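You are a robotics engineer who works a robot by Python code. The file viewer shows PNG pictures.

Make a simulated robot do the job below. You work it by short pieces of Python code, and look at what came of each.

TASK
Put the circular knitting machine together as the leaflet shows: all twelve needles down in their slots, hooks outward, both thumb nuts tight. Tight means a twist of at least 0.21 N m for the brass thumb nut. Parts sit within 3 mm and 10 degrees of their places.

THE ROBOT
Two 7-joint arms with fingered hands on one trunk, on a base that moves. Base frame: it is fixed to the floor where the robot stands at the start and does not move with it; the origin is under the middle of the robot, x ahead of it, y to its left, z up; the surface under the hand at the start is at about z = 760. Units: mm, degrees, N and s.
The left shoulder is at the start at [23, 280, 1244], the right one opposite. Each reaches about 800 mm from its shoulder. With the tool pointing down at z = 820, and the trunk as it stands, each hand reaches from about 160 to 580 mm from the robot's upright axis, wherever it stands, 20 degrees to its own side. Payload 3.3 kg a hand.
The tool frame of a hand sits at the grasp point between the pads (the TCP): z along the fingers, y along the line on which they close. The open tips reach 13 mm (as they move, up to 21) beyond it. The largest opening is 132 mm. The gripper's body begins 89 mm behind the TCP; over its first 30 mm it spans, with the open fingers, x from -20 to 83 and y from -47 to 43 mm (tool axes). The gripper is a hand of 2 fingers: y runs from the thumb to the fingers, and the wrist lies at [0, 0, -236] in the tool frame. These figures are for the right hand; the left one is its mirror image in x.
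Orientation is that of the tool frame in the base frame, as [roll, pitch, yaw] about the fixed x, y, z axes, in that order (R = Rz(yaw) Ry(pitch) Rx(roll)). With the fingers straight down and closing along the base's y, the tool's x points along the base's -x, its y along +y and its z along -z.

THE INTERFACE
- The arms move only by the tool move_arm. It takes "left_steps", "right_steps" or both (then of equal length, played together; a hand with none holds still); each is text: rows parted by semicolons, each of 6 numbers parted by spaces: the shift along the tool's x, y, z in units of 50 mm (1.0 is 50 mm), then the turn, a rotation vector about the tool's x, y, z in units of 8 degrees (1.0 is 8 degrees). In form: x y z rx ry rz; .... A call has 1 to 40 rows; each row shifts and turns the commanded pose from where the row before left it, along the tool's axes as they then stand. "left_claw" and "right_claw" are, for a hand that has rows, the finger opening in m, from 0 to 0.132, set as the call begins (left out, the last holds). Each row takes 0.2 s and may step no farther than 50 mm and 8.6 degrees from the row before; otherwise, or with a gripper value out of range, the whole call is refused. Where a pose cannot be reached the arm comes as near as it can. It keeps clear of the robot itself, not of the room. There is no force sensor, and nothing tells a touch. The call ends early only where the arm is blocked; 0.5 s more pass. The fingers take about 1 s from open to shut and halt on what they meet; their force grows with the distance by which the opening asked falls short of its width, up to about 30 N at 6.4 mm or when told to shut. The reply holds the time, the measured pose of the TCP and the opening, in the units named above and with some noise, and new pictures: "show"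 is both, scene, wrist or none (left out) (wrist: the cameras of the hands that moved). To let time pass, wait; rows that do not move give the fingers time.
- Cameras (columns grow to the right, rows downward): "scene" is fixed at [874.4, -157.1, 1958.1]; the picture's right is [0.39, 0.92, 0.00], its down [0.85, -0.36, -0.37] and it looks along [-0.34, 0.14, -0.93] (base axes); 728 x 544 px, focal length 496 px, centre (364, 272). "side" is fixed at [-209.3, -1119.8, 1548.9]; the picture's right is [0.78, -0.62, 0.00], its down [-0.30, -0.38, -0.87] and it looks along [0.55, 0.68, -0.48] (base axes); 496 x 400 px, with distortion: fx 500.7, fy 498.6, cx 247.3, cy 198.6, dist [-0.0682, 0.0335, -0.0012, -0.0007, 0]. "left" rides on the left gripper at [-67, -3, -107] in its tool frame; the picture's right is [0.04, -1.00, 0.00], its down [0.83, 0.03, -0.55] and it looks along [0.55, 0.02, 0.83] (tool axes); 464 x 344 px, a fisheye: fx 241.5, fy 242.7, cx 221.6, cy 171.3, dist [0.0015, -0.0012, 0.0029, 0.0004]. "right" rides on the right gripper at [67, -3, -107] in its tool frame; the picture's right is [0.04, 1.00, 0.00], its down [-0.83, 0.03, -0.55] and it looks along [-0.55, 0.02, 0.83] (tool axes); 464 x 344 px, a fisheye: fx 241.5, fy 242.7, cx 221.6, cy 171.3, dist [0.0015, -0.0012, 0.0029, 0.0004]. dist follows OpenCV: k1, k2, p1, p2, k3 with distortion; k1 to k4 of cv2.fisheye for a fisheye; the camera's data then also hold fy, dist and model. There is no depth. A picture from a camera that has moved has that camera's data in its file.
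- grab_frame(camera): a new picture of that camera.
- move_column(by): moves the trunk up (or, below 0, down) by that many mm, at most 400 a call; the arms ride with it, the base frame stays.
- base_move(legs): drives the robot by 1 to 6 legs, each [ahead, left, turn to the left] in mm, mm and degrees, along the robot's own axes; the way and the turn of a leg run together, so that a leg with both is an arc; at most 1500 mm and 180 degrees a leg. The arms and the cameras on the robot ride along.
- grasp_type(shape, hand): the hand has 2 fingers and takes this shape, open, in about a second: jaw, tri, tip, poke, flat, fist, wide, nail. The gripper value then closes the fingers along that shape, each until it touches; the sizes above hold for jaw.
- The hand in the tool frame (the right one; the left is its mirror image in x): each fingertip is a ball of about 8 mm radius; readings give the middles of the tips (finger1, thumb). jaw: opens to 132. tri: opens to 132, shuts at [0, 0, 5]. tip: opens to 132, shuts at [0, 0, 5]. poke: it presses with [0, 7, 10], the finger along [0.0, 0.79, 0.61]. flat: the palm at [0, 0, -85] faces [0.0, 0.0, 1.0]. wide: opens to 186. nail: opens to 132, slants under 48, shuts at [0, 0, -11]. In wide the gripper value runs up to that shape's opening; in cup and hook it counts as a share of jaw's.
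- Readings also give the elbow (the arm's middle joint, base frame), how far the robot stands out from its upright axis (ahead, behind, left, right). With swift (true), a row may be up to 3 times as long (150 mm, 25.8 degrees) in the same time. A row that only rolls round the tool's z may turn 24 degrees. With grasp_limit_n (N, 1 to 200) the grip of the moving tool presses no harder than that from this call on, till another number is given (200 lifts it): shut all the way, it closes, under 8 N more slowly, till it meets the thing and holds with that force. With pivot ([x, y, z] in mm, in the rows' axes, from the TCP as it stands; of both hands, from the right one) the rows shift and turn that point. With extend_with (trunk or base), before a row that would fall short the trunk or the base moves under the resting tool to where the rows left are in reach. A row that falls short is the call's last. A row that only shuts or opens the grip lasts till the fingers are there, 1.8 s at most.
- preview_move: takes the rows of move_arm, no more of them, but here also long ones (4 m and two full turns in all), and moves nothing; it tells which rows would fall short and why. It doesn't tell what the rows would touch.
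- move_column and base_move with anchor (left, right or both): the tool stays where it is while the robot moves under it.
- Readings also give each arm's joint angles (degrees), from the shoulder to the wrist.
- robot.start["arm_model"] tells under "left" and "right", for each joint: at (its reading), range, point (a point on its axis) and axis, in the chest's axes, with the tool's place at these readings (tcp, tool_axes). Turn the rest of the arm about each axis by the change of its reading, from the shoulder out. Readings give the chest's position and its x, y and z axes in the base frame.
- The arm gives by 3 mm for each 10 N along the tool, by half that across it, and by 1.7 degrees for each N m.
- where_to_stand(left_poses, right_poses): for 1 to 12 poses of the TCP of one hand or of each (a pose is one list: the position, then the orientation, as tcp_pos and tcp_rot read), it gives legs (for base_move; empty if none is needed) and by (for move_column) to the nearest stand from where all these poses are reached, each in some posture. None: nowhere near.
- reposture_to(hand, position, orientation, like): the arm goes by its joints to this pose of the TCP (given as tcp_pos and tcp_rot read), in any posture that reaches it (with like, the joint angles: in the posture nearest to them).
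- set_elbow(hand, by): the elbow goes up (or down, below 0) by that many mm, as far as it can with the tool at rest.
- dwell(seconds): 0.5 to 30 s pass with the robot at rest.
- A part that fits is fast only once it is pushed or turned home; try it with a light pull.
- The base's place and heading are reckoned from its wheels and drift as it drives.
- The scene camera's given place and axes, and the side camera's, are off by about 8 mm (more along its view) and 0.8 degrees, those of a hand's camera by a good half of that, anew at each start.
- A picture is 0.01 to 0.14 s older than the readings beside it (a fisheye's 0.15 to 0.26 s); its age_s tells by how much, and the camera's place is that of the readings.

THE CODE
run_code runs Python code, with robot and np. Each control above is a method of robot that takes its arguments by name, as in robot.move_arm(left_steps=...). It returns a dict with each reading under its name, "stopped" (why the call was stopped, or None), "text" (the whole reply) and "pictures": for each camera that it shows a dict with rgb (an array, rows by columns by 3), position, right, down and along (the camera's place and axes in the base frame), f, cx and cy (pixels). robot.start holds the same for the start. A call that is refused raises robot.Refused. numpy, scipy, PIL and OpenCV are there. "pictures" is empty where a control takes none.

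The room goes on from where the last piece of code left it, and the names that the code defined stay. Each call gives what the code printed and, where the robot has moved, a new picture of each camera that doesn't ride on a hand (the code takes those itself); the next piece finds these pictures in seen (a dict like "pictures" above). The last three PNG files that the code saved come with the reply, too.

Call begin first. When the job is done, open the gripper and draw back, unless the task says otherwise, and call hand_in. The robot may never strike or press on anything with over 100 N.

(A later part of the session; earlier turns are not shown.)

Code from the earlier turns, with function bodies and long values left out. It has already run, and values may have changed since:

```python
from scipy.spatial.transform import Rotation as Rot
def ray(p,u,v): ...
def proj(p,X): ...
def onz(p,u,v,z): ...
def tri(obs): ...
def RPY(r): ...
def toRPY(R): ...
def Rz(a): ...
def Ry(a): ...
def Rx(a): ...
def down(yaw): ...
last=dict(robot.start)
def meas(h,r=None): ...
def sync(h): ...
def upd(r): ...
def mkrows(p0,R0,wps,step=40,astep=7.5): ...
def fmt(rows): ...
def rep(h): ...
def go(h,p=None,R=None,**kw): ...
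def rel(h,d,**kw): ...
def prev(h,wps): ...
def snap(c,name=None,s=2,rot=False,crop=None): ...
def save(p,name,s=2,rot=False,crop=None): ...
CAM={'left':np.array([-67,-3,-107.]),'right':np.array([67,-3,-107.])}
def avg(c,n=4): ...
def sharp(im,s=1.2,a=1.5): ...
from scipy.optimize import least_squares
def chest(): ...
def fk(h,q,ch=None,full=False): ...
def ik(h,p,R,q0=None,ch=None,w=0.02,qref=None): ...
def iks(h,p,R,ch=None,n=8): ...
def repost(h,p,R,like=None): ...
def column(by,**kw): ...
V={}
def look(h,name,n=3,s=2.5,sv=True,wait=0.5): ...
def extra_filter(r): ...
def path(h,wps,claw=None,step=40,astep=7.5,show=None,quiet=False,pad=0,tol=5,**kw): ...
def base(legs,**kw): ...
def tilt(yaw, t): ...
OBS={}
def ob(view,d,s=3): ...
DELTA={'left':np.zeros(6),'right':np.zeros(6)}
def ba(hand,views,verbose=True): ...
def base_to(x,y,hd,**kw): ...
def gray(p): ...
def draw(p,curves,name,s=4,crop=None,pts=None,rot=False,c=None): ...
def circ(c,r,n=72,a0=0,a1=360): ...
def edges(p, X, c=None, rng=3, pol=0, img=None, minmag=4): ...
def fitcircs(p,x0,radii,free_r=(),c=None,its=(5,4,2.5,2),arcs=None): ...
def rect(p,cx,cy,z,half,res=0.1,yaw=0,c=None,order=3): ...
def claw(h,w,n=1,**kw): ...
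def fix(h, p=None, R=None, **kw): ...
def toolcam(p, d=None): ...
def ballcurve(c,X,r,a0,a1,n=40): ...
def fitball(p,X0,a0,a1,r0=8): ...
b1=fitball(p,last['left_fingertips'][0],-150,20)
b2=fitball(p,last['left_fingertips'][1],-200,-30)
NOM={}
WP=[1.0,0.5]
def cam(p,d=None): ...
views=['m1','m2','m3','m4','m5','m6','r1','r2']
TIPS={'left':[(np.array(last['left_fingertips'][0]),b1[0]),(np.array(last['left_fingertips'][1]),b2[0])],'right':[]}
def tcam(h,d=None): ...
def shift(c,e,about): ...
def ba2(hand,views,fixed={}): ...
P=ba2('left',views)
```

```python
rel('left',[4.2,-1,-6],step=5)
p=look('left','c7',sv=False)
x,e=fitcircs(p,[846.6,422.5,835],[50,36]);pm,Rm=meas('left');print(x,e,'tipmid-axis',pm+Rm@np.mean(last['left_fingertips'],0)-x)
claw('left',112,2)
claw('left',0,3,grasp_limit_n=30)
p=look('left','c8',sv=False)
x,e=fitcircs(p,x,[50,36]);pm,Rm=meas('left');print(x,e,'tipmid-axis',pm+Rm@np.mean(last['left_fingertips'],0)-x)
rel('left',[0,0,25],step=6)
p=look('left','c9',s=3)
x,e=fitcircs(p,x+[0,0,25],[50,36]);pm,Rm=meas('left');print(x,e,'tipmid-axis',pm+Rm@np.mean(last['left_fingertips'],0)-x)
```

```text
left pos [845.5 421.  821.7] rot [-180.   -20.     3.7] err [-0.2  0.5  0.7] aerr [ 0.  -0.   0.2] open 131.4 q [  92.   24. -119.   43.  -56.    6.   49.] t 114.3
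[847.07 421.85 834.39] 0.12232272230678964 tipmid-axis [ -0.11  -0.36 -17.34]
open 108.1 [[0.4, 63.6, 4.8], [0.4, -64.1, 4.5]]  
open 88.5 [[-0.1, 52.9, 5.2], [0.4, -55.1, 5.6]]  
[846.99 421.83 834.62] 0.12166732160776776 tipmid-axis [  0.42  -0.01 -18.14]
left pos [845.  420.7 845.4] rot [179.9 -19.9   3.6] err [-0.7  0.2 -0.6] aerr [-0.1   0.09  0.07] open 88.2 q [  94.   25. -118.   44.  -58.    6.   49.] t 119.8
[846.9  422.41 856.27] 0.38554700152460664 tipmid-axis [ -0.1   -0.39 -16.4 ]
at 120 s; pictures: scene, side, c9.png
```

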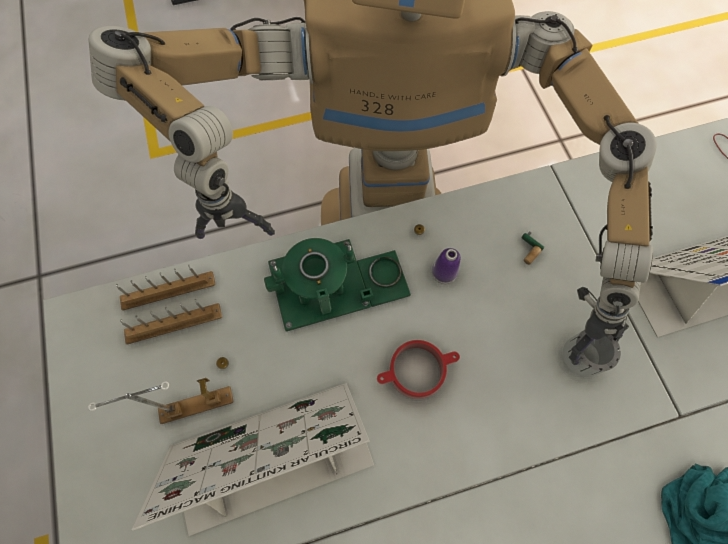

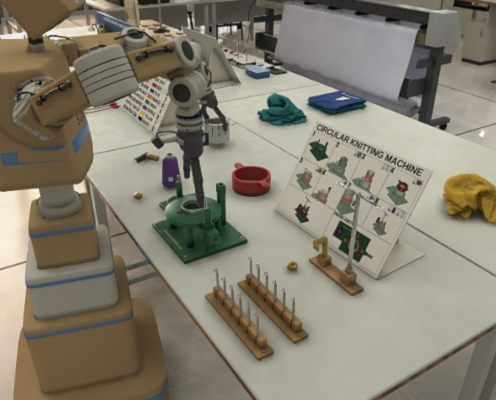

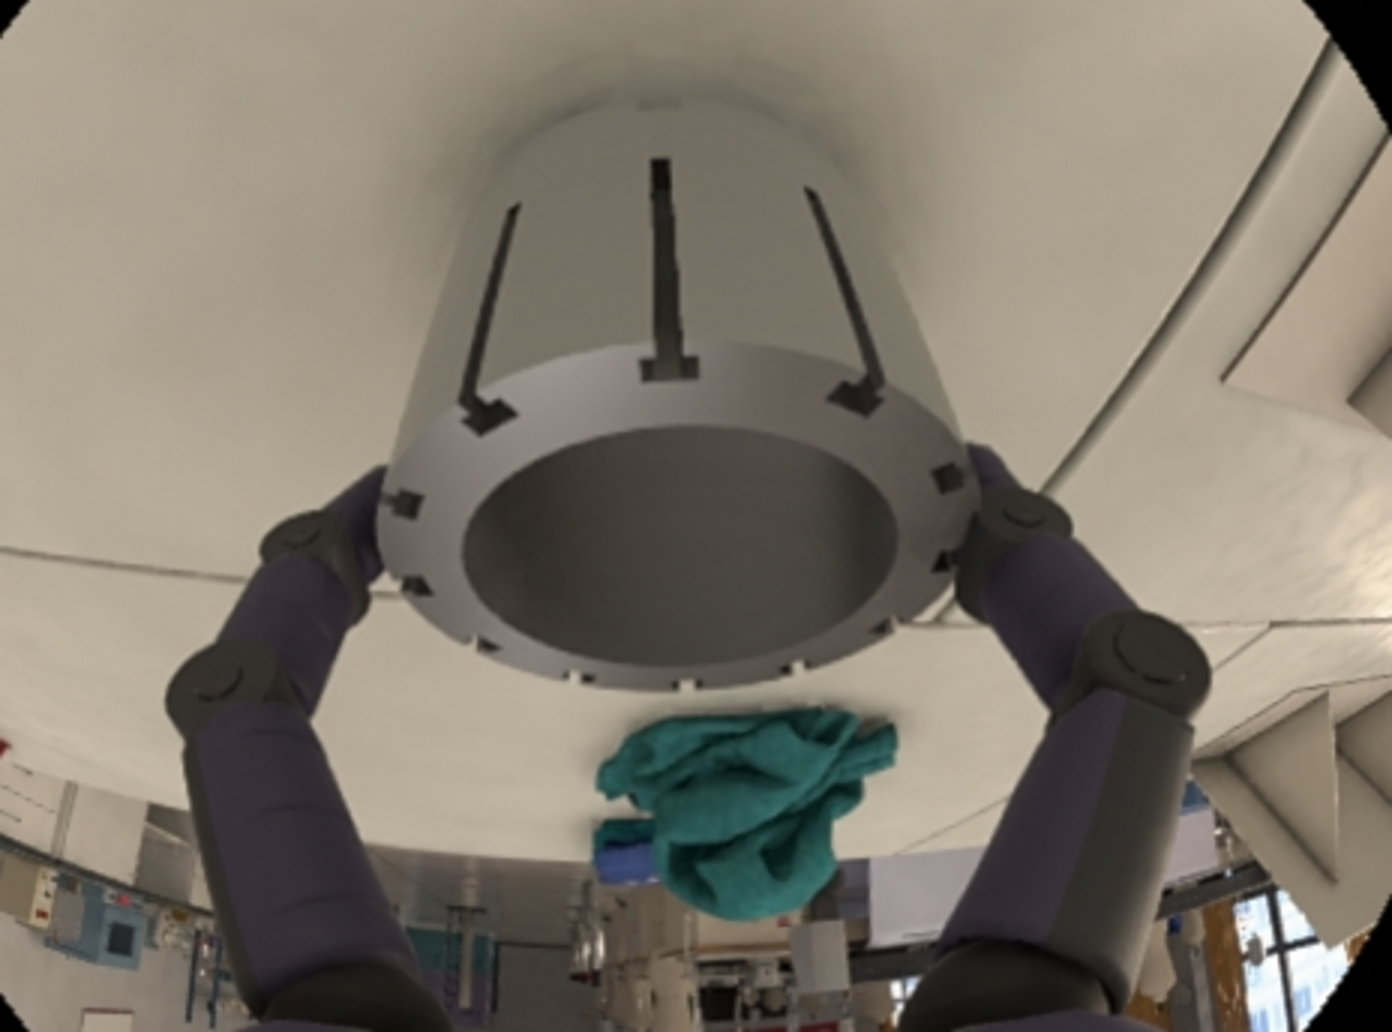

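```python
def seg(a,b,n=4):
    return np.linspace(np.array(a,float),np.array(b,float),n)
def T_apply(pose,X): return X@pose[1].T+pose[0]
def fitmodel(p,curves,pose,mask=(1,1,1,1,1,1),c=None,its=(4,3,2,1.5),prior=None,img=None,minmag=4,fs=0.3):
    # curves: list of (X,pol); pose=(t,R); rotation increments about world axes through t
    c=c or cam(p); g=gray(p) if img is None else img
    idx=[i for i in range(6) if mask[i]]
    def mk(x):
        e=np.zeros(6);e[idx]=x
        return pose[0]+e[:3],Rot.from_rotvec(np.radians(e[3:])).as_matrix()@pose[1]
    x=np.zeros(len(idx))
    for rg in its:
        ps=mk(x);XX=[];Q=[];N=[]
        for X,pol in curves:
            for i,q,n,w in edges(p,T_apply(ps,X),c=c,rng=rg,pol=pol,img=g,minmag=minmag):
                XX.append(X[i]);Q.append(q);N.append(n)
        XX,Q,N=map(np.array,(XX,Q,N))
        def f(x):
            r=((proj(c,T_apply(mk(x),XX))-Q)*N).sum(1)
            return r if prior is None else np.r_[r,x/np.array(prior)[idx]*0.3]
        s=least_squares(f,x,loss='cauchy',f_scale=fs);x=s.x
    return mk(x),float(np.median(np.abs(s.fun))),len(Q)
SL=dict(r0=43.8,r1=47.7,w=3.45,s=1.5)
def slotpoly(k):
    S=SL;P_=np.array([[50,S['s']],[S['r1'],S['s']],[S['r1'],S['w']],[S['r0'],S['w']],[S['r0'],-S['w']],[S['r1'],-S['w']],[S['r1'],-S['s']],[50,-S['s']]])
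    return np.c_[P_,np.zeros(8)]@Rz(30*k).T
def cylcurves(skip=()):
    cs=[(circ([0,0,0],36,90),0)]
    for k in range(12):
        if k in skip: continue
        cs.append((circ([0,0,0],50,6,30*k+6,30*k+24),0))
        S=SL;R=Rz(30*k)
        for a,b in (([S['r0'],-2,0],[S['r0'],2,0]),([S['r0']+1.2,S['w'],0],[S['r1']-1.2,S['w'],0]),([S['r0']+1.2,-S['w'],0],[S['r1']-1.2,-S['w'],0])):
            cs.append((seg(a,b,3)@R.T,0))
    return cs
def cyldraw(pose): return [(T_apply(pose,circ([0,0,0],r)),(0,255,0)) for r in (36,50)]+[(T_apply(pose,slotpoly(k)),(255,0,0)) for k in range(12)]
def pp(pose): return np.r_[pose[0],toRPY(pose[1])]
ps8,e,n=fitmodel(V['c8'],cylcurves(),(np.array([847,421.8,834.6]),Rz(3.5)));print(pp(ps8),e,n)
ps9,e,n=fitmodel(V['c9'],cylcurves(),(np.array([847,422,857.]),Rz(3.5)));print(pp(ps9),e,n)
draw(V['c8'],cyldraw(ps8)+[T_apply(ps8,circ([0,0,-75],50))],'a',6,(110,20,340,240));
path('left',[([845,421,930],None),([700,380,1040],tilt(-10,20)),([600,330,1060],tilt(-20,20))],step=20,astep=4)
p=look('left','c10',sv=False)
def intool(p,pose): 
    pm,Rm=p['tcp'];return Rm.T@(pose[0]-pm),Rm.T@pose[1]
def inworld(tcp,pose): return tcp[0]+tcp[1]@pose[0],tcp[1]@pose[1]
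held=intool(V['c9'],ps9);print(pp(held))
ps,e,n=fitmodel(p,cylcurves(),inworld(p['tcp'],held));print(pp(ps),e,n);held=intool(p,ps);print(pp(held))
```

```text
[846.92 421.83 834.68  -0.03   0.08   3.97] 0.08469877135027323 254
[846.86 422.55 856.38  -0.77   0.32   4.06] 0.1035536090570057 259
left pos [ 600.4  329.4 1062.2] rot [179.9 -19.7 -19.7] err [ 0.4 -0.6  2.2] aerr [0.01 0.31 0.27] open 88.0 q [ 142.   33. -112.  122.  -73.   19.   87.] t 125.4
[  5.85  -1.63 -10.09 179.44 -20.22  -0.6 ]
[ 602.25  330.37 1071.79   -1.16   -3.07  -19.6 ] 0.09082822414511893 259
[  4.48  -1.48  -8.59 178.97 -16.62  -0.13]
at 126 s; pictures: scene, side, a.png
```

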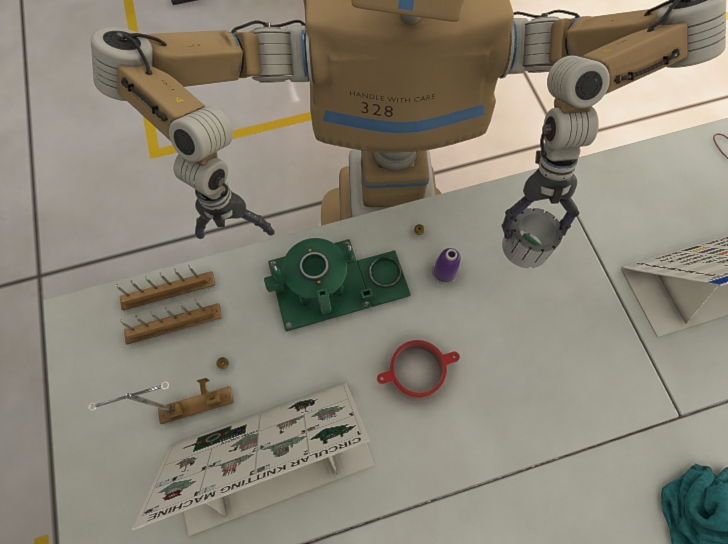

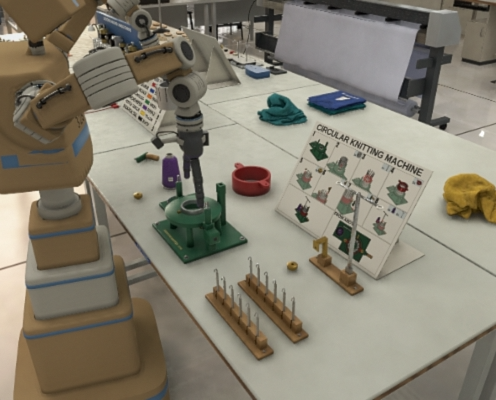

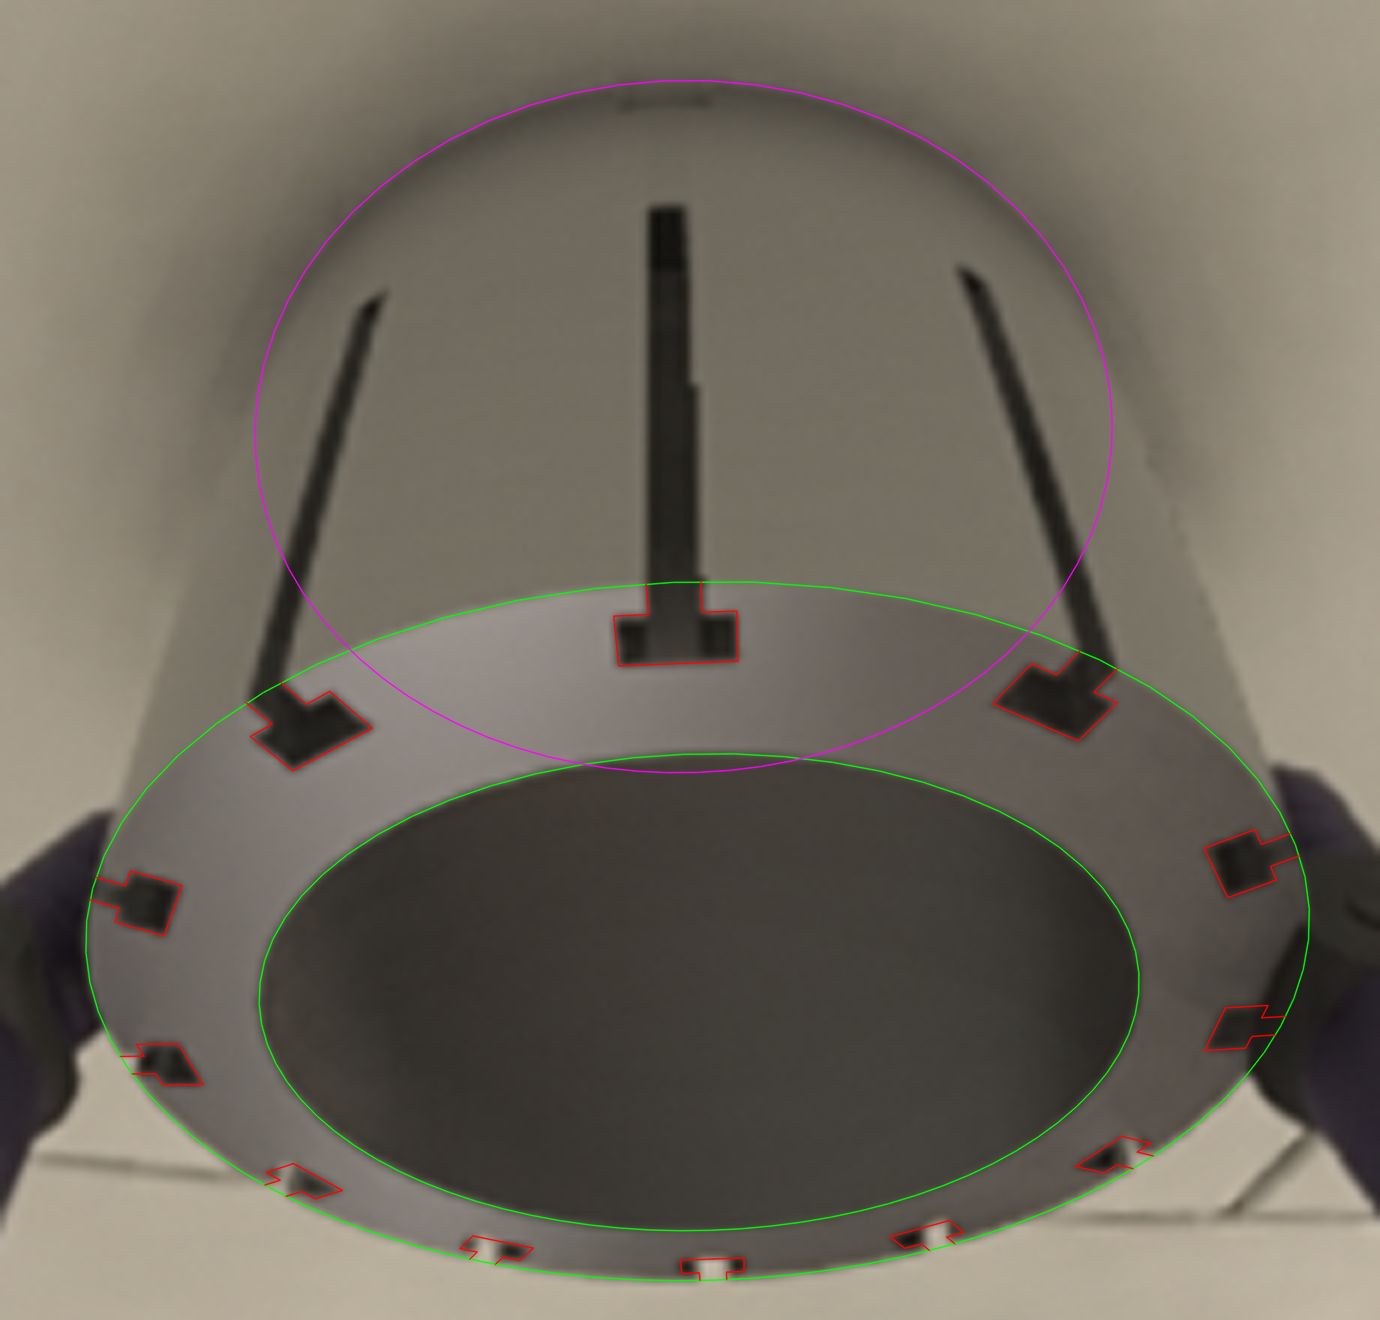

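```python
def heldcyl(name='tmp',wait=0.5):
    global held
    p=look('left',name,sv=False,wait=wait,n=1)
    ps,e,n=fitmodel(p,cylcurves(),inworld(p['tcp'],held),its=(5,4,3,2,1.5));held=intool(p,ps);print('world',pp(ps),'tool',pp(held),round(e,2),n,last['left_opening'],last['left_fingertips']);return ps
heldcyl(wait=1);heldcyl(wait=2)
claw('left',0,1,grasp_limit_n=200)
heldcyl(wait=1)
```

```text
world [ 602.28  330.36 1071.7    -1.19   -2.84  -19.59] tool [  4.51  -1.48  -8.59 178.95 -16.86  -0.15] 0.09 259 88.0 [[-0.1, 52.9, 5.2], [0.4, -55.1, 5.6]]
world [ 602.28  330.36 1071.7    -1.18   -2.89  -19.59] tool [  4.51  -1.49  -8.58 178.96 -16.81  -0.15] 0.08 260 88.0 [[-0.1, 52.9, 5.2], [0.4, -55.1, 5.6]]
open 88.0 [[-0.1, 52.9, 5.2], [0.4, -55.1, 5.6]]  
world [ 602.28  330.36 1071.69   -1.19   -2.9   -19.59] tool [  4.51  -1.49  -8.57 178.96 -16.8   -0.14] 0.09 260 88.0 [[-0.1, 52.9, 5.2], [0.4, -55.1, 5.6]]
at 130 s; pictures: scene, side
```

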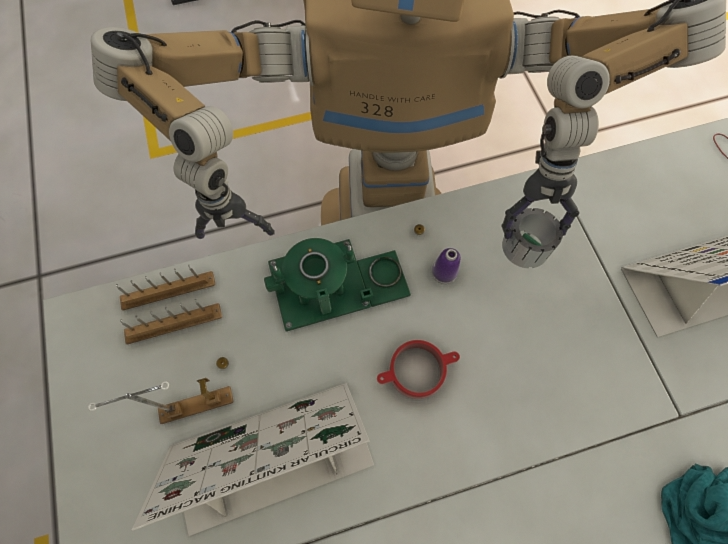

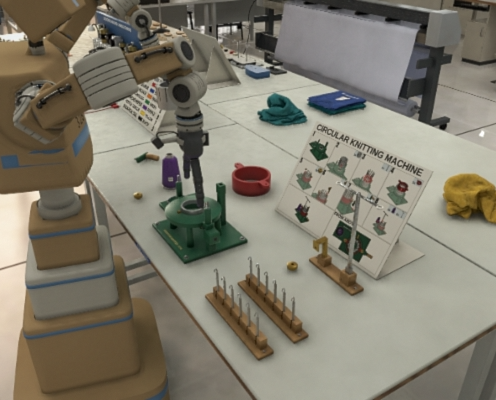

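```python
poses=[[278,-535,835,180,0,84],[297,-360,835,180,0,84],[370,-545,835,180,0,84],[278,-535,920,180,0,84],[460,-90,1030,180,0,84],[370,-85,960,180,0,84],[420,-40,1030,180,0,0]]
print(robot.where_to_stand(left_poses=poses)['text'])
for bx,by in ((-60,-600),(-60,-680),(-20,-640)):
  for z in (1300,1240,1180):
    ch=(np.array([bx+8,by,z]),Rz(-7))
    print(bx,by,z)
    for P_ in poses[:5]:
        q,e=ik('left',np.array(P_[:3],float),down(P_[5]-90),[110,30,-120,90,-65,15,50],ch)
        print('   ',P_[:3],q.round(0),round(e,1))
```

```text
legs: [[75.0, -675.0, 0.0], [0.0, 0.0, -30.0]]
by: 200.0
-60 -600 1300
    [278, -535, 835] [  79.    5. -115.   88.  -64.  -10.   84.] 0.0
    [297, -360, 835] [  77.   39. -112.  102.  -63.  -16.   63.] 0.0
    [370, -545, 835] [  77.   -2. -112.   55.  -65.    1.   61.] 0.0
    [278, -535, 920] [  96.    5. -117.  102.  -63.    0.   97.] 0.0
    [460, -90, 1030] [ 101.   34. -147.   26.  -73.   49.   -4.] 2.5
-60 -600 1240
    [278, -535, 835] [  91.    5. -117.   99.  -63.   -3.   94.] 0.0
    [297, -360, 835] [  90.   40. -118.  112.  -65.  -10.   71.] 0.0
    [370, -545, 835] [  89.    0. -117.   69.  -64.    8.   72.] 0.0
    [278, -535, 920] [ 107.    6. -117.  108.  -62.    9.  101.] 0.0
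    [460, -90, 1030] [ 110.   34. -147.   27.  -81.   47.  -10.] 8.4
-60 -600 1180
    [278, -535, 835] [ 102.    5. -117.  106.  -62.    5.  100.] 0.0
    [297, -360, 835] [ 104.   40. -121.  120.  -66.   -1.   77.] 0.0
    [370, -545, 835] [ 100.    1. -119.   78.  -64.   16.   78.] 0.0
    [278, -535, 920] [ 117.    7. -115.  111.  -61.   19.  104.] 0.0
    [460, -90, 1030] [ 122.   37. -147.   37.  -84.   42.   -7.] 18.6
-60 -680 1300
    [278, -535, 835] [  79.   21. -115.  100.  -63.  -15.   79.] 0.0
    [297, -360, 835] [  73.   54. -106.  102.  -63.  -16.   47.] 0.0
    [370, -545, 835] [  78.   14. -112.   72.  -63.   -3.   60.] 0.0
    [278, -535, 920] [  96.   20. -119.  114.  -63.   -5.   91.] 0.0
    [460, -90, 1030] [ 100.   41. -147.   21.  -67.   47.  -10.] 22.2
-60 -680 1240
    [278, -535, 835] [  91.   20. -119.  110.  -63.   -8.   89.] 0.0
    [297, -360, 835] [  88.   56. -114.  112.  -66.  -10.   56.] 0.0
    [370, -545, 835] [  90.   16. -117.   83.  -63.    3.   69.] 0.0
    [278, -535, 920] [ 108.   21. -119.  120.  -63.    4.   96.] 0.0
    [460, -90, 1030] [ 109.   41. -147.   23.  -76.   43.  -16.] 28.1
-60 -680 1180
    [278, -535, 835] [ 103.   21. -119.  118.  -63.    0.   95.] 0.0
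    [297, -360, 835] [ 104.   56. -121.  119.  -70.   -2.   61.] 0.0
    [370, -545, 835] [ 101.   16. -120.   91.  -63.   11.   75.] 0.0
    [278, -535, 920] [ 119.   22. -117.  123.  -63.   15.   99.] 0.0
    [460, -90, 1030] [ 118.   41. -147.   24.  -84.   40.  -20.] 36.8
-20 -640 1300
    [278, -535, 835] [  79.   12. -117.  104.  -63.  -17.   92.] 0.0
    [297, -360, 835] [  73.   49. -110.  112.  -63.  -22.   61.] 0.0
    [370, -545, 835] [  79.   10. -113.   79.  -63.   -6.   72.] 0.0
    [278, -535, 920] [  96.   11. -119.  118.  -62.   -6.  104.] 0.0
    [460, -90, 1030] [ 108.   46. -142.   38.  -75.   38.   -7.] 0.0
-20 -640 1240
    [278, -535, 835] [  91.   11. -119.  114.  -63.  -10.  101.] 0.0
    [297, -360, 835] [  89.   50. -117.  123.  -66.  -15.   70.] 0.0
    [370, -545, 835] [  91.   10. -117.   90.  -63.    1.   81.] 0.0
    [278, -535, 920] [ 108.   12. -117.  124.  -61.    3.  109.] 0.0
    [460, -90, 1030] [ 114.   42. -147.   31.  -84.   43.  -16.] 2.5
-20 -640 1180
    [278, -535, 835] [ 103.   11. -118.  121.  -62.   -1.  108.] 0.0
    [297, -360, 835] [ 104.   51. -122.  131.  -68.   -6.   77.] 0.0
    [370, -545, 835] [ 102.   11. -119.   97.  -62.    8.   87.] 0.0
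    [278, -535, 920] [ 119.   14. -113.  127.  -61.   14.  112.] 0.0
    [460, -90, 1030] [ 130.   47. -147.   48.  -84.   34.   -8.] 18.3
at 130 s; pictures: scene, side
```

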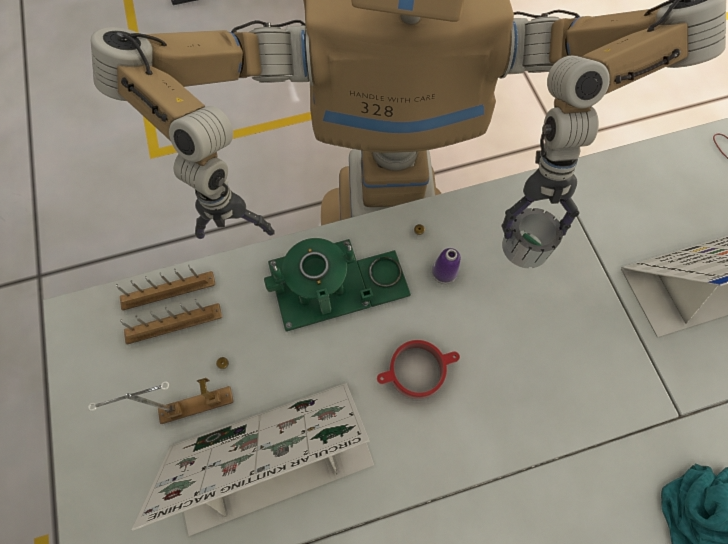

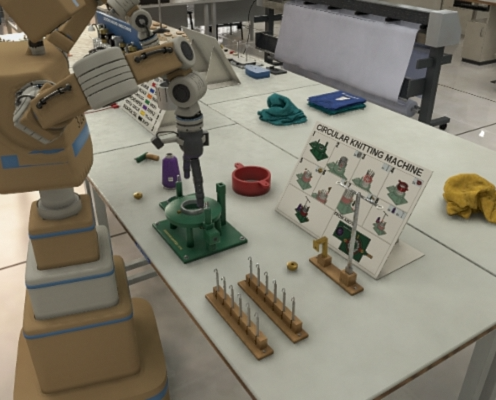

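```python
column(125)
x0,y0,h0=last['robot x, y, heading']
def relbase(a,l,z):
    x0,y0,h0=last['robot x, y, heading']; return np.array([x0,y0,0])+Rz(h0)@np.array([a,l,z])
go('right',relbase(300,-250,1020),down(160))
print(last['right_elbow'],last['stands out'])
r=upd(robot.set_elbow(hand='right',by=-120)); print(r['right_elbow'],r['stands out'],r['right_joint angles'])
r=base_to(30,240,-20)
heldcyl()
```

```text
None [150.7, 245.9, 1298.7] [[0.9376, -0.3476, -0.0107], [0.3477, 0.9376, 0.0004], [0.0098, -0.0041, 0.9999]] [-582.0, 179.0]
left pos [ 601.   329.1 1185.1] rot [-180.   -19.7  -19.7] err [0. 0. 0.] aerr [0. 0. 0.] open 88.0 q [ 131.   35. -100.  119.  -84.   16.   84.] t 132.3
right pos [ 332.8 -224.3 1123. ] rot [179.8   0.  159.8] err [0. 0. 0.] aerr [0. 0. 0.] open 131.8 q [ 138.   53. -125.  114.  -84.   26.   54.] t 132.3
right pos [ 340.4  -90.2 1020.6] rot [179.8   0.  159.8] err [-0.32 -2.09  0.6 ] aerr [ 0.19 -0.07 -0.2 ] open 131.8 q [ 119.   36. -121.  131.  -65.    8.   91.] t 134.4
[228.3, -240.4, 1408.7] [413.0, 312.0, 487.0, 501.0]
[230.4, -261.1, 1349.2] [413.0, 312.0, 487.0, 510.0] [102.4, 40.3, -98.9, 130.5, -83.0, 6.1, 89.8]
None [] [31.3, 239.9, -20.3] [414.0, 303.0, 487.0, 510.0]
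left pos [ 485.5  318.7 1186.3] rot [179.9 -19.7 -19.7] err [0. 0. 0.] aerr [0. 0. 0.] open 88.0 q [ 131.   35. -100.  120.  -84.   15.   85.] t 137.2
right pos [ 224.5 -102.1 1018.5] rot [179.9   0.  159.8] err [0. 0. 0.] aerr [0. 0. 0.] open 131.8 q [102.  40. -99. 130. -83.   6.  90.] t 137.2
world [ 485.81  320.76 1196.12   -1.     -3.24  -19.5 ] tool [  4.29  -1.65  -8.36 179.17 -16.46  -0.23] 0.1 263 88.0 [[-0.1, 52.9, 5.2], [0.4, -55.1, 5.6]]
at 138 s; pictures: scene, side
```

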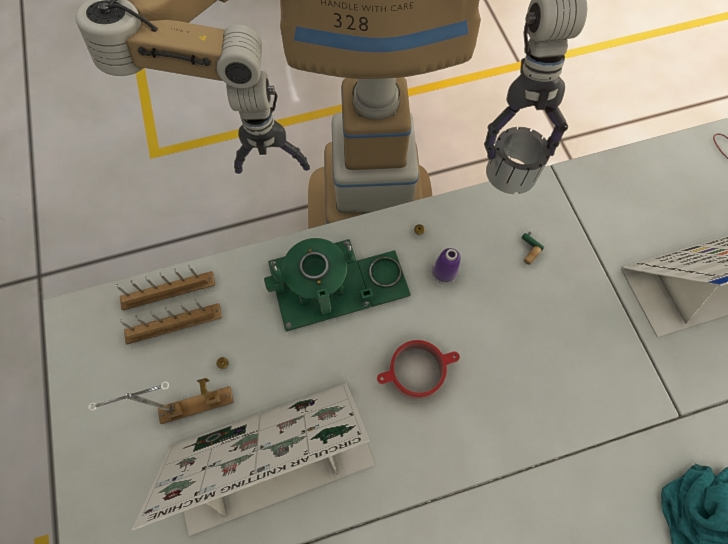

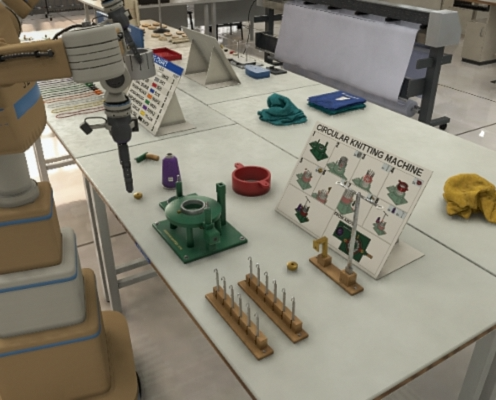

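```python
r=base_to(-40,-480,-25)
heldcyl()
print(last['chest position'])
for P_ in poses:
    q,e=ik('left',np.array(P_[:3],float),down(P_[5]-90),[110,30,-120,90,-65,15,50]);print(P_[:3],q.round(0),round(e,1))
print(robot.where_to_stand(left_poses=poses)['text'])
```

```text
None [] [-43.8, -479.2, -25.2] [413.0, 290.0, 488.0, 509.0]
left pos [ 416.  -436.  1184.9] rot [-179.9  -19.7  -24.5] err [0. 0. 0.] aerr [0. 0. 0.] open 88.0 q [ 131.   35. -100.  120.  -84.   15.   85.] t 142.3
right pos [ 122.5 -832.6 1020. ] rot [179.9   0.1 155.1] err [0. 0. 0.] aerr [0. 0. 0.] open 131.8 q [102.  40. -99. 131. -83.   6.  90.] t 142.3
world [ 417.14 -435.02 1194.61   -0.89   -3.56  -24.27] tool [  3.84  -1.69  -8.93 179.09 -16.14  -0.21] 0.12 249 88.0 [[-0.1, 52.9, 5.2], [0.4, -55.1, 5.6]]
[-39.4, -481.3, 1302.7]
[278, -535, 835] [  78.    2. -114.   87.  -65.  -11.  104.] 0.0
[297, -360, 835] [  75.   37. -115.  116.  -64.  -25.   95.] 0.0
[370, -545, 835] [  77.    2. -111.   63.  -65.   -2.   82.] 0.0
[278, -535, 920] [  95.    2. -116.  101.  -63.    0.  117.] 0.0
[460, -90, 1030] [ 141.   77. -145.   93.  -84.   10.   30.] 0.0
[370, -85, 960] [ -6. 112. -29. 118. -49.   4.  44.] 0.0
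[420, -40, 1030] [ 136.   78. -147.   83.  -84.   12.  -65.] 39.4
legs: [[0.0, 0.0, -30.0]]
by: 100.0
at 143 s; pictures: scene, side
```

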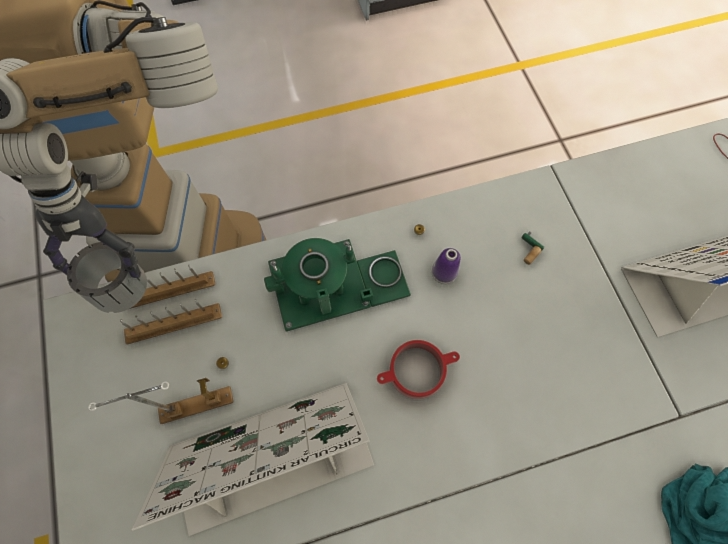

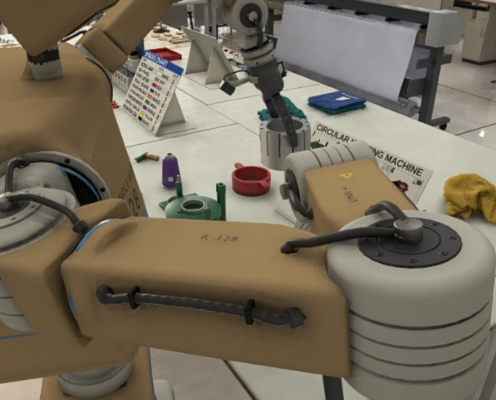

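```python
TP=[[278,-535,835],[278,-535,900],[297,-360,835],[370,-545,835],[460,-90,1020],[368,-85,1020],[420,-41,1020],[420,-41,950],[410,-132,1020]]
for bx,by,hd,z in ((-50,-520,-7,1300),(-50,-520,-7,1360),(-50,-480,-12,1340),(-50,-520,0,1340),(-50,-560,0,1340),(-50,-470,-7,1340)):
    ch=(np.array([bx+5,by,z]),Rz(hd)); print(bx,by,hd,z)
    for P_ in TP:
        q,e=ik('left',np.array(P_,float),down(0),[110,30,-120,90,-65,15,50],ch)
        print('   ',P_,q.round(0)[:6],round(e,1))
```

```text
-50 -520 -7 1300
    [278, -535, 835] [  76.  -10. -112.   70.  -67.   -7.] 0.0
    [278, -535, 900] [  90.  -10. -115.   83.  -66.    3.] 0.0
    [297, -360, 835] [  79.   23. -115.   99.  -63.  -15.] 0.0
    [370, -545, 835] [  79.  -23. -136.   37.  -53.   24.] 1.4
    [460, -90, 1020] [ 109.   40. -132.   57.  -73.   28.] 0.0
    [368, -85, 1020] [ 120.   61. -130.   93.  -76.   13.] 0.0
    [420, -41, 1020] [ 113.   52. -131.   66.  -75.   22.] 0.0
    [420, -41, 950] [  97.   53. -121.   62.  -70.   15.] 0.0
    [410, -132, 1020] [ 115.   49. -129.   85.  -72.   18.] 0.0
-50 -520 -7 1360
    [278, -535, 835] [ 59. -11. -98.  51. -69. -22.] 0.0
    [278, -535, 900] [  77.  -10. -112.   71.  -67.   -6.] 0.0
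    [297, -360, 835] [  65.   23. -107.   86.  -61.  -21.] 0.0
    [370, -545, 835] [  70.  -23. -145.   32.  -42.   24.] 12.3
    [460, -90, 1020] [  97.   41. -124.   52.  -70.   22.] 0.0
    [368, -85, 1020] [ 104.   63. -121.   90.  -72.    6.] 0.0
    [420, -41, 1020] [ 100.   53. -122.   63.  -71.   16.] 0.0
    [420, -41, 950] [  84.   51. -112.   53.  -66.   12.] 0.0
    [410, -132, 1020] [ 102.   50. -122.   82.  -69.   11.] 0.0
-50 -480 -12 1340
    [278, -535, 835] [  64.  -13. -103.   52.  -69.  -16.] 0.0
    [278, -535, 900] [  80.  -12. -113.   71.  -67.   -2.] 0.0
    [297, -360, 835] [  70.   21. -111.   92.  -62.  -20.] 0.0
    [370, -545, 835] [  73.  -23. -142.   34.  -45.   24.] 10.9
    [460, -90, 1020] [ 105.   51. -125.   72.  -71.   16.] 0.0
    [368, -85, 1020] [ 111.   69. -123.  103.  -76.    5.] 0.0
    [420, -41, 1020] [ 108.   63. -124.   80.  -74.   11.] 0.0
    [420, -41, 950] [  89.   62. -112.   74.  -68.    6.] 0.0
    [410, -132, 1020] [ 109.   56. -124.   95.  -71.    9.] 0.0
-50 -520 0 1340
    [278, -535, 835] [ 27. -18. -35.  56. -45. -87.] 0.0
    [278, -535, 900] [  79.  -18. -112.   63.  -69.   -1.] 0.0
    [297, -360, 835] [  70.   14. -110.   81.  -63.  -15.] 0.0
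    [370, -545, 835] [  69.  -23. -125.   32.  -52.    9.] 27.7
    [460, -90, 1020] [  97.   21. -141.   34.  -64.   43.] 0.0
    [368, -85, 1020] [ 106.   48. -124.   81.  -70.   14.] 0.0
    [420, -41, 1020] [ 100.   36. -129.   47.  -70.   28.] 0.0
    [420, -41, 950] [  87.   33. -123.   36.  -66.   26.] 0.0
    [410, -132, 1020] [ 103.   36. -125.   70.  -68.   19.] 0.0
-50 -560 0 1340
    [278, -535, 835] [  66.  -11. -106.   59.  -68.  -15.] 0.0
    [278, -535, 900] [  81.  -10. -114.   76.  -66.   -3.] 0.0
    [297, -360, 835] [  70.   21. -109.   85.  -62.  -16.] 0.0
    [370, -545, 835] [  73.  -23. -139.   34.  -47.   21.] 12.4
    [460, -90, 1020] [  94.   21. -147.   24.  -62.   50.] 3.1
    [368, -85, 1020] [ 105.   50. -125.   74.  -71.   15.] 0.0
    [420, -41, 1020] [  97.   33. -139.   34.  -67.   40.] 0.0
    [420, -41, 950] [  86.   30. -141.   27.  -55.   43.] 0.0
    [410, -132, 1020] [ 103.   38. -125.   65.  -69.   20.] 0.0
-50 -470 -7 1340
    [278, -535, 835] [ 32. -19. -37.  49. -48. -83.] 0.0
    [278, -535, 900] [  78.  -21. -112.   57.  -70.   -0.] 0.0
    [297, -360, 835] [  70.   13. -111.   84.  -63.  -17.] 0.0
    [370, -545, 835] [  70.  -23. -128.   32.  -50.   12.] 29.3
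    [460, -90, 1020] [ 102.   39. -126.   63.  -70.   21.] 0.0
    [368, -85, 1020] [ 109.   57. -124.   98.  -72.    8.] 0.0
    [420, -41, 1020] [ 105.   51. -125.   74.  -71.   15.] 0.0
    [420, -41, 950] [  90.   51. -115.   67.  -67.    9.] 0.0
    [410, -132, 1020] [ 106.   45. -124.   88.  -69.   13.] 0.0
at 143 s; pictures: none, as the robot has not moved
```

```python
TP=[[278,-535,835],[370,-545,835],[370,-545,920],[460,-90,1020],[368,-85,1020],[420,-41,1020],[385,-52,1020]]
out=[]
for bx,by in ((-50,-520),(-50,-570),(-20,-500)):
  for hd in (-12,-18,-24):
    for z in (1290,1340):
        ch=(np.array([bx+5,by,z]),Rz(hd)); Q=[];E=[]
        for P_ in TP:
            q,e=ik('left',np.array(P_,float),down(0),[100,30,-120,80,-65,10,50],ch);Q.append(q);E.append(e)
        Q=np.array(Q); print(bx,by,hd,z,'j2',Q[:,1].min().round(),Q[:,1].max().round(),'j3',Q[:,2].min().round(),'j4',Q[:,3].min().round(),'j5',Q[:,4].min().round(),round(max(E),1))
```

```text
-50 -520 -12 1290 j2 -11.0 71.0 j3 -133.0 j4 46.0 j5 -83.0 0.0
-50 -520 -12 1340 j2 -18.0 73.0 j3 -125.0 j4 29.0 j5 -78.0 0.0
-50 -520 -18 1290 j2 -0.0 77.0 j3 -147.0 j4 62.0 j5 -84.0 18.7
-50 -520 -18 1340 j2 -3.0 86.0 j3 -125.0 j4 46.0 j5 -84.0 0.0
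-50 -520 -24 1290 j2 8.0 78.0 j3 -147.0 j4 71.0 j5 -84.0 62.0
-50 -520 -24 1340 j2 7.0 115.0 j3 -116.0 j4 62.0 j5 -82.0 0.0
-50 -570 -12 1290 j2 1.0 74.0 j3 -138.0 j4 55.0 j5 -84.0 0.0
-50 -570 -12 1340 j2 -1.0 77.0 j3 -126.0 j4 49.0 j5 -80.0 0.0
-50 -570 -18 1290 j2 10.0 77.0 j3 -147.0 j4 65.0 j5 -84.0 32.3
-50 -570 -18 1340 j2 9.0 87.0 j3 -147.0 j4 64.0 j5 -84.0 4.5
-50 -570 -24 1290 j2 17.0 122.0 j3 -147.0 j4 69.0 j5 -84.0 7.2
-50 -570 -24 1340 j2 17.0 115.0 j3 -116.0 j4 70.0 j5 -83.0 0.0
-20 -500 -12 1290 j2 -13.0 74.0 j3 -136.0 j4 51.0 j5 -84.0 0.0
-20 -500 -12 1340 j2 -18.0 77.0 j3 -124.0 j4 30.0 j5 -80.0 0.0
-20 -500 -18 1290 j2 -4.0 77.0 j3 -147.0 j4 65.0 j5 -84.0 31.7
-20 -500 -18 1340 j2 -6.0 87.0 j3 -147.0 j4 50.0 j5 -84.0 4.8
-20 -500 -24 1290 j2 2.0 78.0 j3 -147.0 j4 77.0 j5 -84.0 73.5
-20 -500 -24 1340 j2 3.0 116.0 j3 -117.0 j4 64.0 j5 -84.0 0.0
at 143 s; pictures: none, as the robot has not moved
```

```python
r=base_to(-70,-545,-12)
column(25)
heldcyl()
go('left',[400,-200,1090],tilt(-7,16),step=20,astep=4)
go('left',[414,-87,1030],tilt(-7,16),step=15,astep=4)
ps=heldcyl('h1')
save(V['h1'],'a',3)
```

```text
None [] [-71.7, -546.1, -11.5] [413.0, 295.0, 489.0, 508.0]
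left pos [ 367.6 -395.2 1186. ] rot [179.9 -19.7 -11.1] err [0. 0. 0.] aerr [0. 0. 0.] open 88.0 q [ 131.   35. -100.  120.  -84.   15.   85.] t 144.6
right pos [ 171.6 -850.3 1020.6] rot [-179.9    0.1  168.4] err [0. 0. 0.] aerr [0. 0. 0.] open 131.8 q [102.  40. -99. 130. -83.   6.  90.] t 144.6
None [-66.0, -548.0, 1326.7] [[0.979, -0.2037, -0.0083], [0.2038, 0.979, -0.0001], [0.0081, -0.0016, 1.0]] [-609.0, 152.0]
left pos [ 367.4 -397.4 1211.6] rot [-179.9  -19.6  -11.2] err [0. 0. 0.] aerr [0. 0. 0.] open 88.0 q [130.  35. -99. 120. -84.  15.  84.] t 145.6
right pos [ 171.9 -851.3 1044.5] rot [180.    0.1 168.3] err [0. 0. 0.] aerr [0. 0. 0.] open 131.8 q [102.  40. -98. 130. -84.   6.  90.] t 145.6
world [ 368.96 -396.19 1221.53   -0.84   -3.76  -11.03] tool [  4.71  -1.46  -8.44 179.12 -15.84  -0.15] 0.11 252 88.0 [[-0.1, 52.9, 5.2], [0.4, -55.1, 5.6]]
left pos [ 401.  -197.7 1089. ] rot [179.9 -16.   -6.9] err [ 1.   2.3 -1. ] aerr [-0.1   0.01  0.07] open 88.0 q [ 128.   67. -125.  114.  -74.    0.   49.] t 149.0
left pos [ 413.6  -86.5 1029.8] rot [180.  -16.1  -6.9] err [-0.4  0.5 -0.2] aerr [-0.01 -0.1   0.1 ] open 88.0 q [ 121.   79. -128.   96.  -67.   -1.   20.] t 151.9
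world [ 414.98  -85.42 1038.57   -0.63   -1.15   -6.78] tool [  3.76  -1.15  -8.15 179.41 -14.95  -0.12] 0.1 262 88.0 [[-0.1, 52.9, 5.2], [0.4, -55.1, 5.6]]
at 152 s; pictures: scene, side, a.png
```

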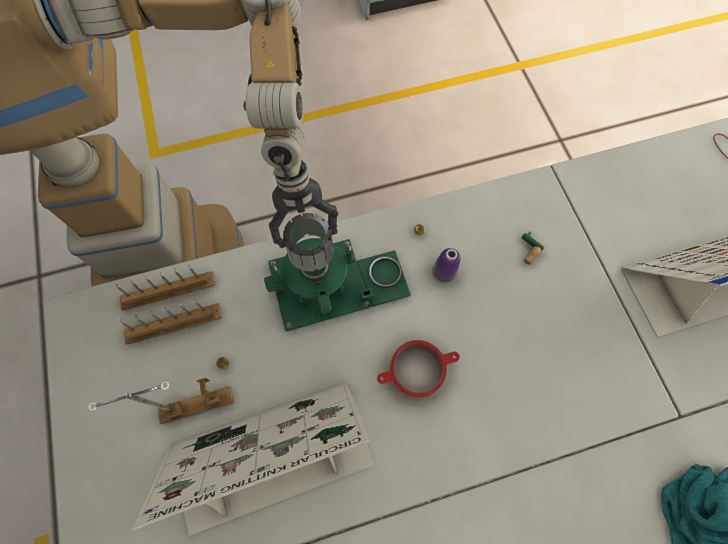

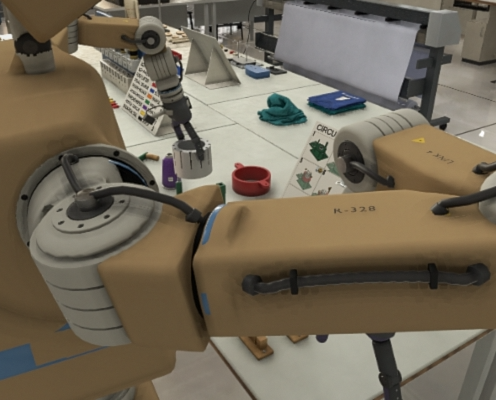

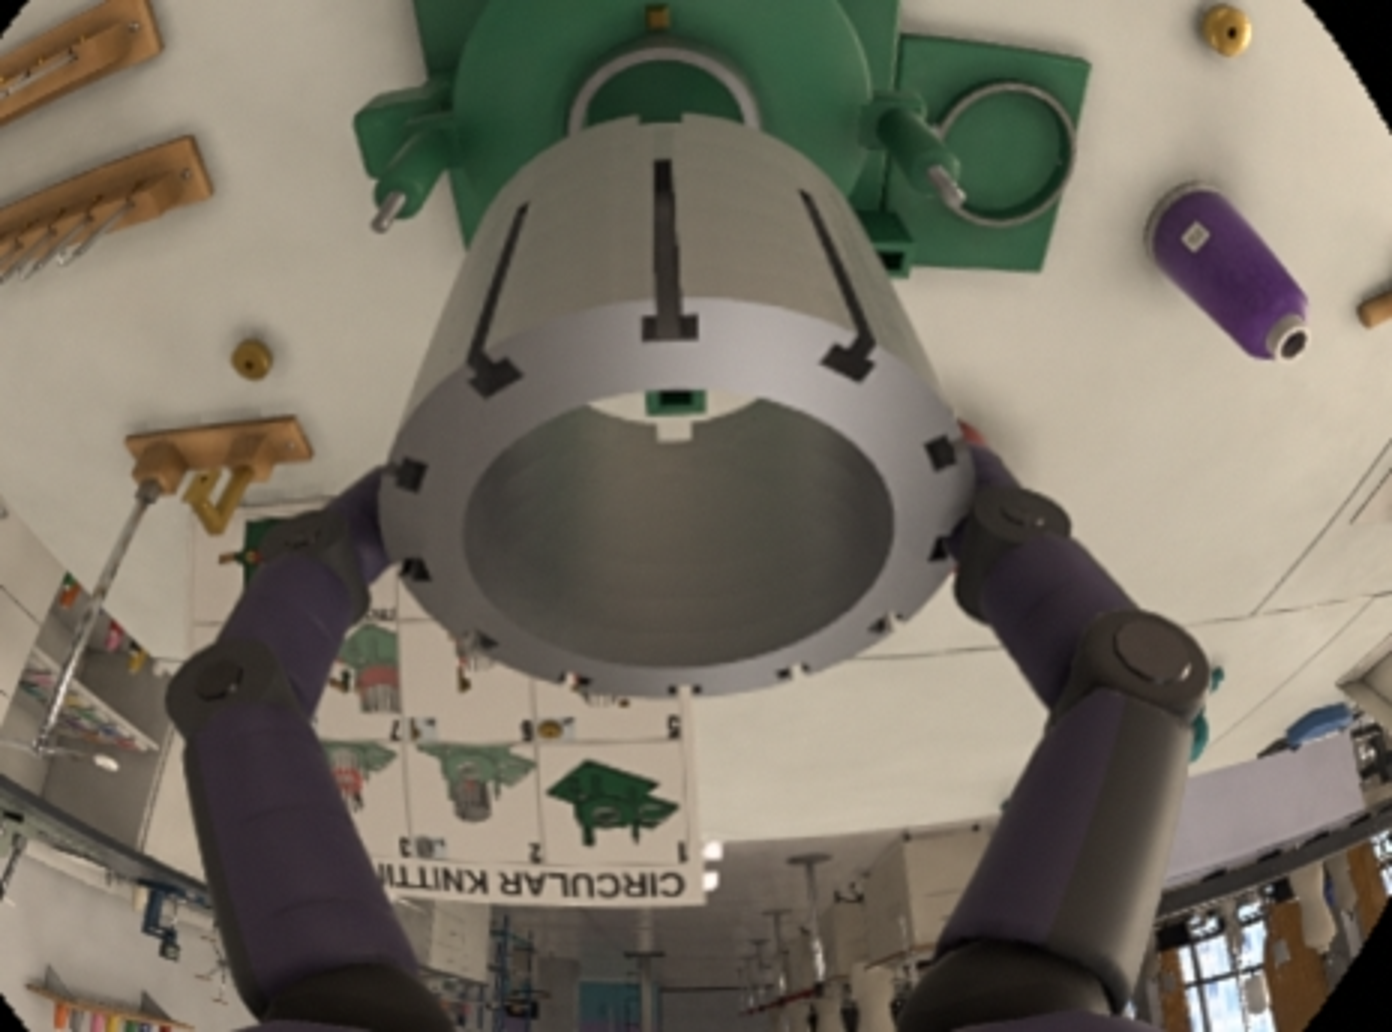

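```python
M0=(np.array([413.9,-86.7,850.]),Rz(-6.3))
LM={k:M0[1].T@(v-M0[0]) for k,v in P.items()}
for k in LM: print(k,LM[k])
def locate(p,d,M,s=3):
    c=cam(p);ks=list(d);uv=np.array([[(d[k][0]+.5)/s-.5,(d[k][1]+.5)/s-.5] for k in ks]);X=np.array([LM[k] for k in ks])
    mk=lambda x:(M[0]+x[:3],Rz(x[3])@M[1])
    r=least_squares(lambda x:(proj(c,T_apply(mk(x),X))-uv).ravel(),np.zeros(4),loss='soft_l1',f_scale=.5)
    print('res',dict(zip(ks,r.fun.reshape(-1,2).round(1).tolist())));return mk(r.x)
M=locate(V['h1'],dict(stR=(380,227),stL=(956,199),kB=(657,17),fs=(676,402),eBL=(1090,64),n1=(1232,33),n2=(253,363),r1=(135,27),r2=(186,175),cone=(1293,342)),M0)
print(pp(M))
# dimensions of boss and deck from the first survey
def jointcirc(views,x0,arcs=(0,360),its=(4,3,2)):
    x=np.array(x0,float)
    for rg in its:
        E=[(v,edges(V[v],circ(x[:3],x[3],90,*arcs),rng=rg)) for v in views]
        def f(x):
            return np.concatenate([[ (uv[i]-q)@n for i,q,n,w in e] for v,e in E for uv in [proj(cam(V[v]),circ(x[:3],x[3],90,*arcs))]])
        s=least_squares(f,x,loss='cauchy',f_scale=.7);x=s.x
    return x,np.median(np.abs(s.fun))
vs=['m1','m2','m3','m4','m5']
print('boss in',jointcirc(vs,[414,-86.7,862,28.7],its=(2,2,1.5)))
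print('boss out',jointcirc(vs,[414,-86.7,862,33.2],its=(2,2,1.5)))
print('deck',jointcirc(vs,[414,-86.7,848,78]))
print('cup',jointcirc(['m1','m3','m5'],[474,70,785,36]))
```

```text
sFR [ 97.89 -97.59 -76.63]
sBL [-72.63  98.08 -76.55]
sBR [-72.65 -97.59 -76.67]
cFR [ 109.46 -109.62  -81.9 ]
cBL [-84.36 109.63 -83.18]
cBR [ -83.92 -109.76  -81.97]
eFL [108.48 212.17 -78.83]
eBL [-19.16 213.83 -81.52]
stL [-0.01 86.91 64.06]
stR [  0.12 -87.43  64.33]
kF [42.54  0.29  3.1 ]
kB [-42.58   0.28   2.82]
fs [87.86  0.17 51.59]
ms [ 84.95 104.58 -43.14]
n1 [-56.59 293.83 -73.9 ]
n2 [ 142.56 -270.11  -73.89]
r1 [ -79.27 -258.55  -77.55]
r2 [  10.13 -259.17  -77.99]
lug [292.41  78.14 -38.09]
cone [ 72.02 317.5   25.68]
res {'stR': [0.1, -0.0], 'stL': [-1.2, 0.1], 'kB': [0.3, -0.3], 'fs': [0.2, -1.7], 'eBL': [0.2, -0.3], 'n1': [0.0, 0.1], 'n2': [-1.0, 0.9], 'r1': [0.0, 0.4], 'r2': [0.1, 0.0], 'cone': [0.0, 0.7]}
[408.7  -85.73 849.93   0.     0.    -6.23]
boss in (array([414.15, -86.66, 861.91,  28.79]), np.float64(0.23644796373528468))
boss out (array([414.18, -86.55, 862.01,  33.21]), np.float64(0.32172105762797487))
deck (array([414.1 , -86.38, 848.32,  77.53]), np.float64(0.339060951878311))
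cup (array([467.05,  77.93, 778.98,  38.09]), np.float64(0.5349930366378579))
at 152 s; pictures: none, as the robot has not moved
```

```python
SC=0.982
_cc=cylcurves
def cylcurves(skip=()): return [(X*SC,pol) for X,pol in _cc(skip)]
def cyldraw(pose): return [(T_apply(pose,SC*circ([0,0,0],r)),(0,255,0)) for r in (36,50)]+[(T_apply(pose,SC*slotpoly(k)),(255,0,0)) for k in range(12)]
ps=heldcyl()
H=75*SC
def place_cmd(h,obj_now,obj_goal,**kw):
    # move the tool so that the object goes from obj_now to obj_goal (world poses as measured now)
    pm,Rm=meas(h); dR=obj_goal[1]@obj_now[1].T
    return fix(h,obj_goal[0]+dR@(pm-obj_now[0]),dR@Rm,**kw)
place_cmd('left',ps,(M[0]+[0,0,12+25+H],M[1]),step=10)
ps=heldcyl('h2')
def machdraw(M): return [(T_apply(M,circ([0,0,12],33.2)),(0,160,255)),(T_apply(M,circ([0,0,-1.7],77.5)),(0,160,255))]
draw(V['h2'],cyldraw(ps)+machdraw(M)+[T_apply(ps,circ([0,0,-H],50*SC))],'a',3,pts=T_apply(M,np.array(list(LM.values()))));
```

```text
world [ 413.24  -85.2  1039.87   -0.62   -1.16   -6.78] tool [  2.43  -1.16  -9.88 179.42 -14.94  -0.12] 0.1 259 88.0 [[-0.1, 52.9, 5.2], [0.4, -55.1, 5.6]]
left pos [408.2 -87.6 949.9] rot [-179.6  -14.9   -6.7] err [-0.58 -0.8  -0.49] aerr [-0.22  0.06 -0.25] open 88.0 q [ 106.   77. -128.   93.  -53.   -4.   21.] t 155.0
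world [408.14 -86.07 959.83  -0.12  -0.42  -6.47] tool [  2.55  -1.5   -9.69 179.53 -14.48  -0.13] 0.09 265 88.0 [[-0.1, 52.9, 5.2], [0.4, -55.1, 5.6]]
at 155 s; pictures: scene, side, a.png
```

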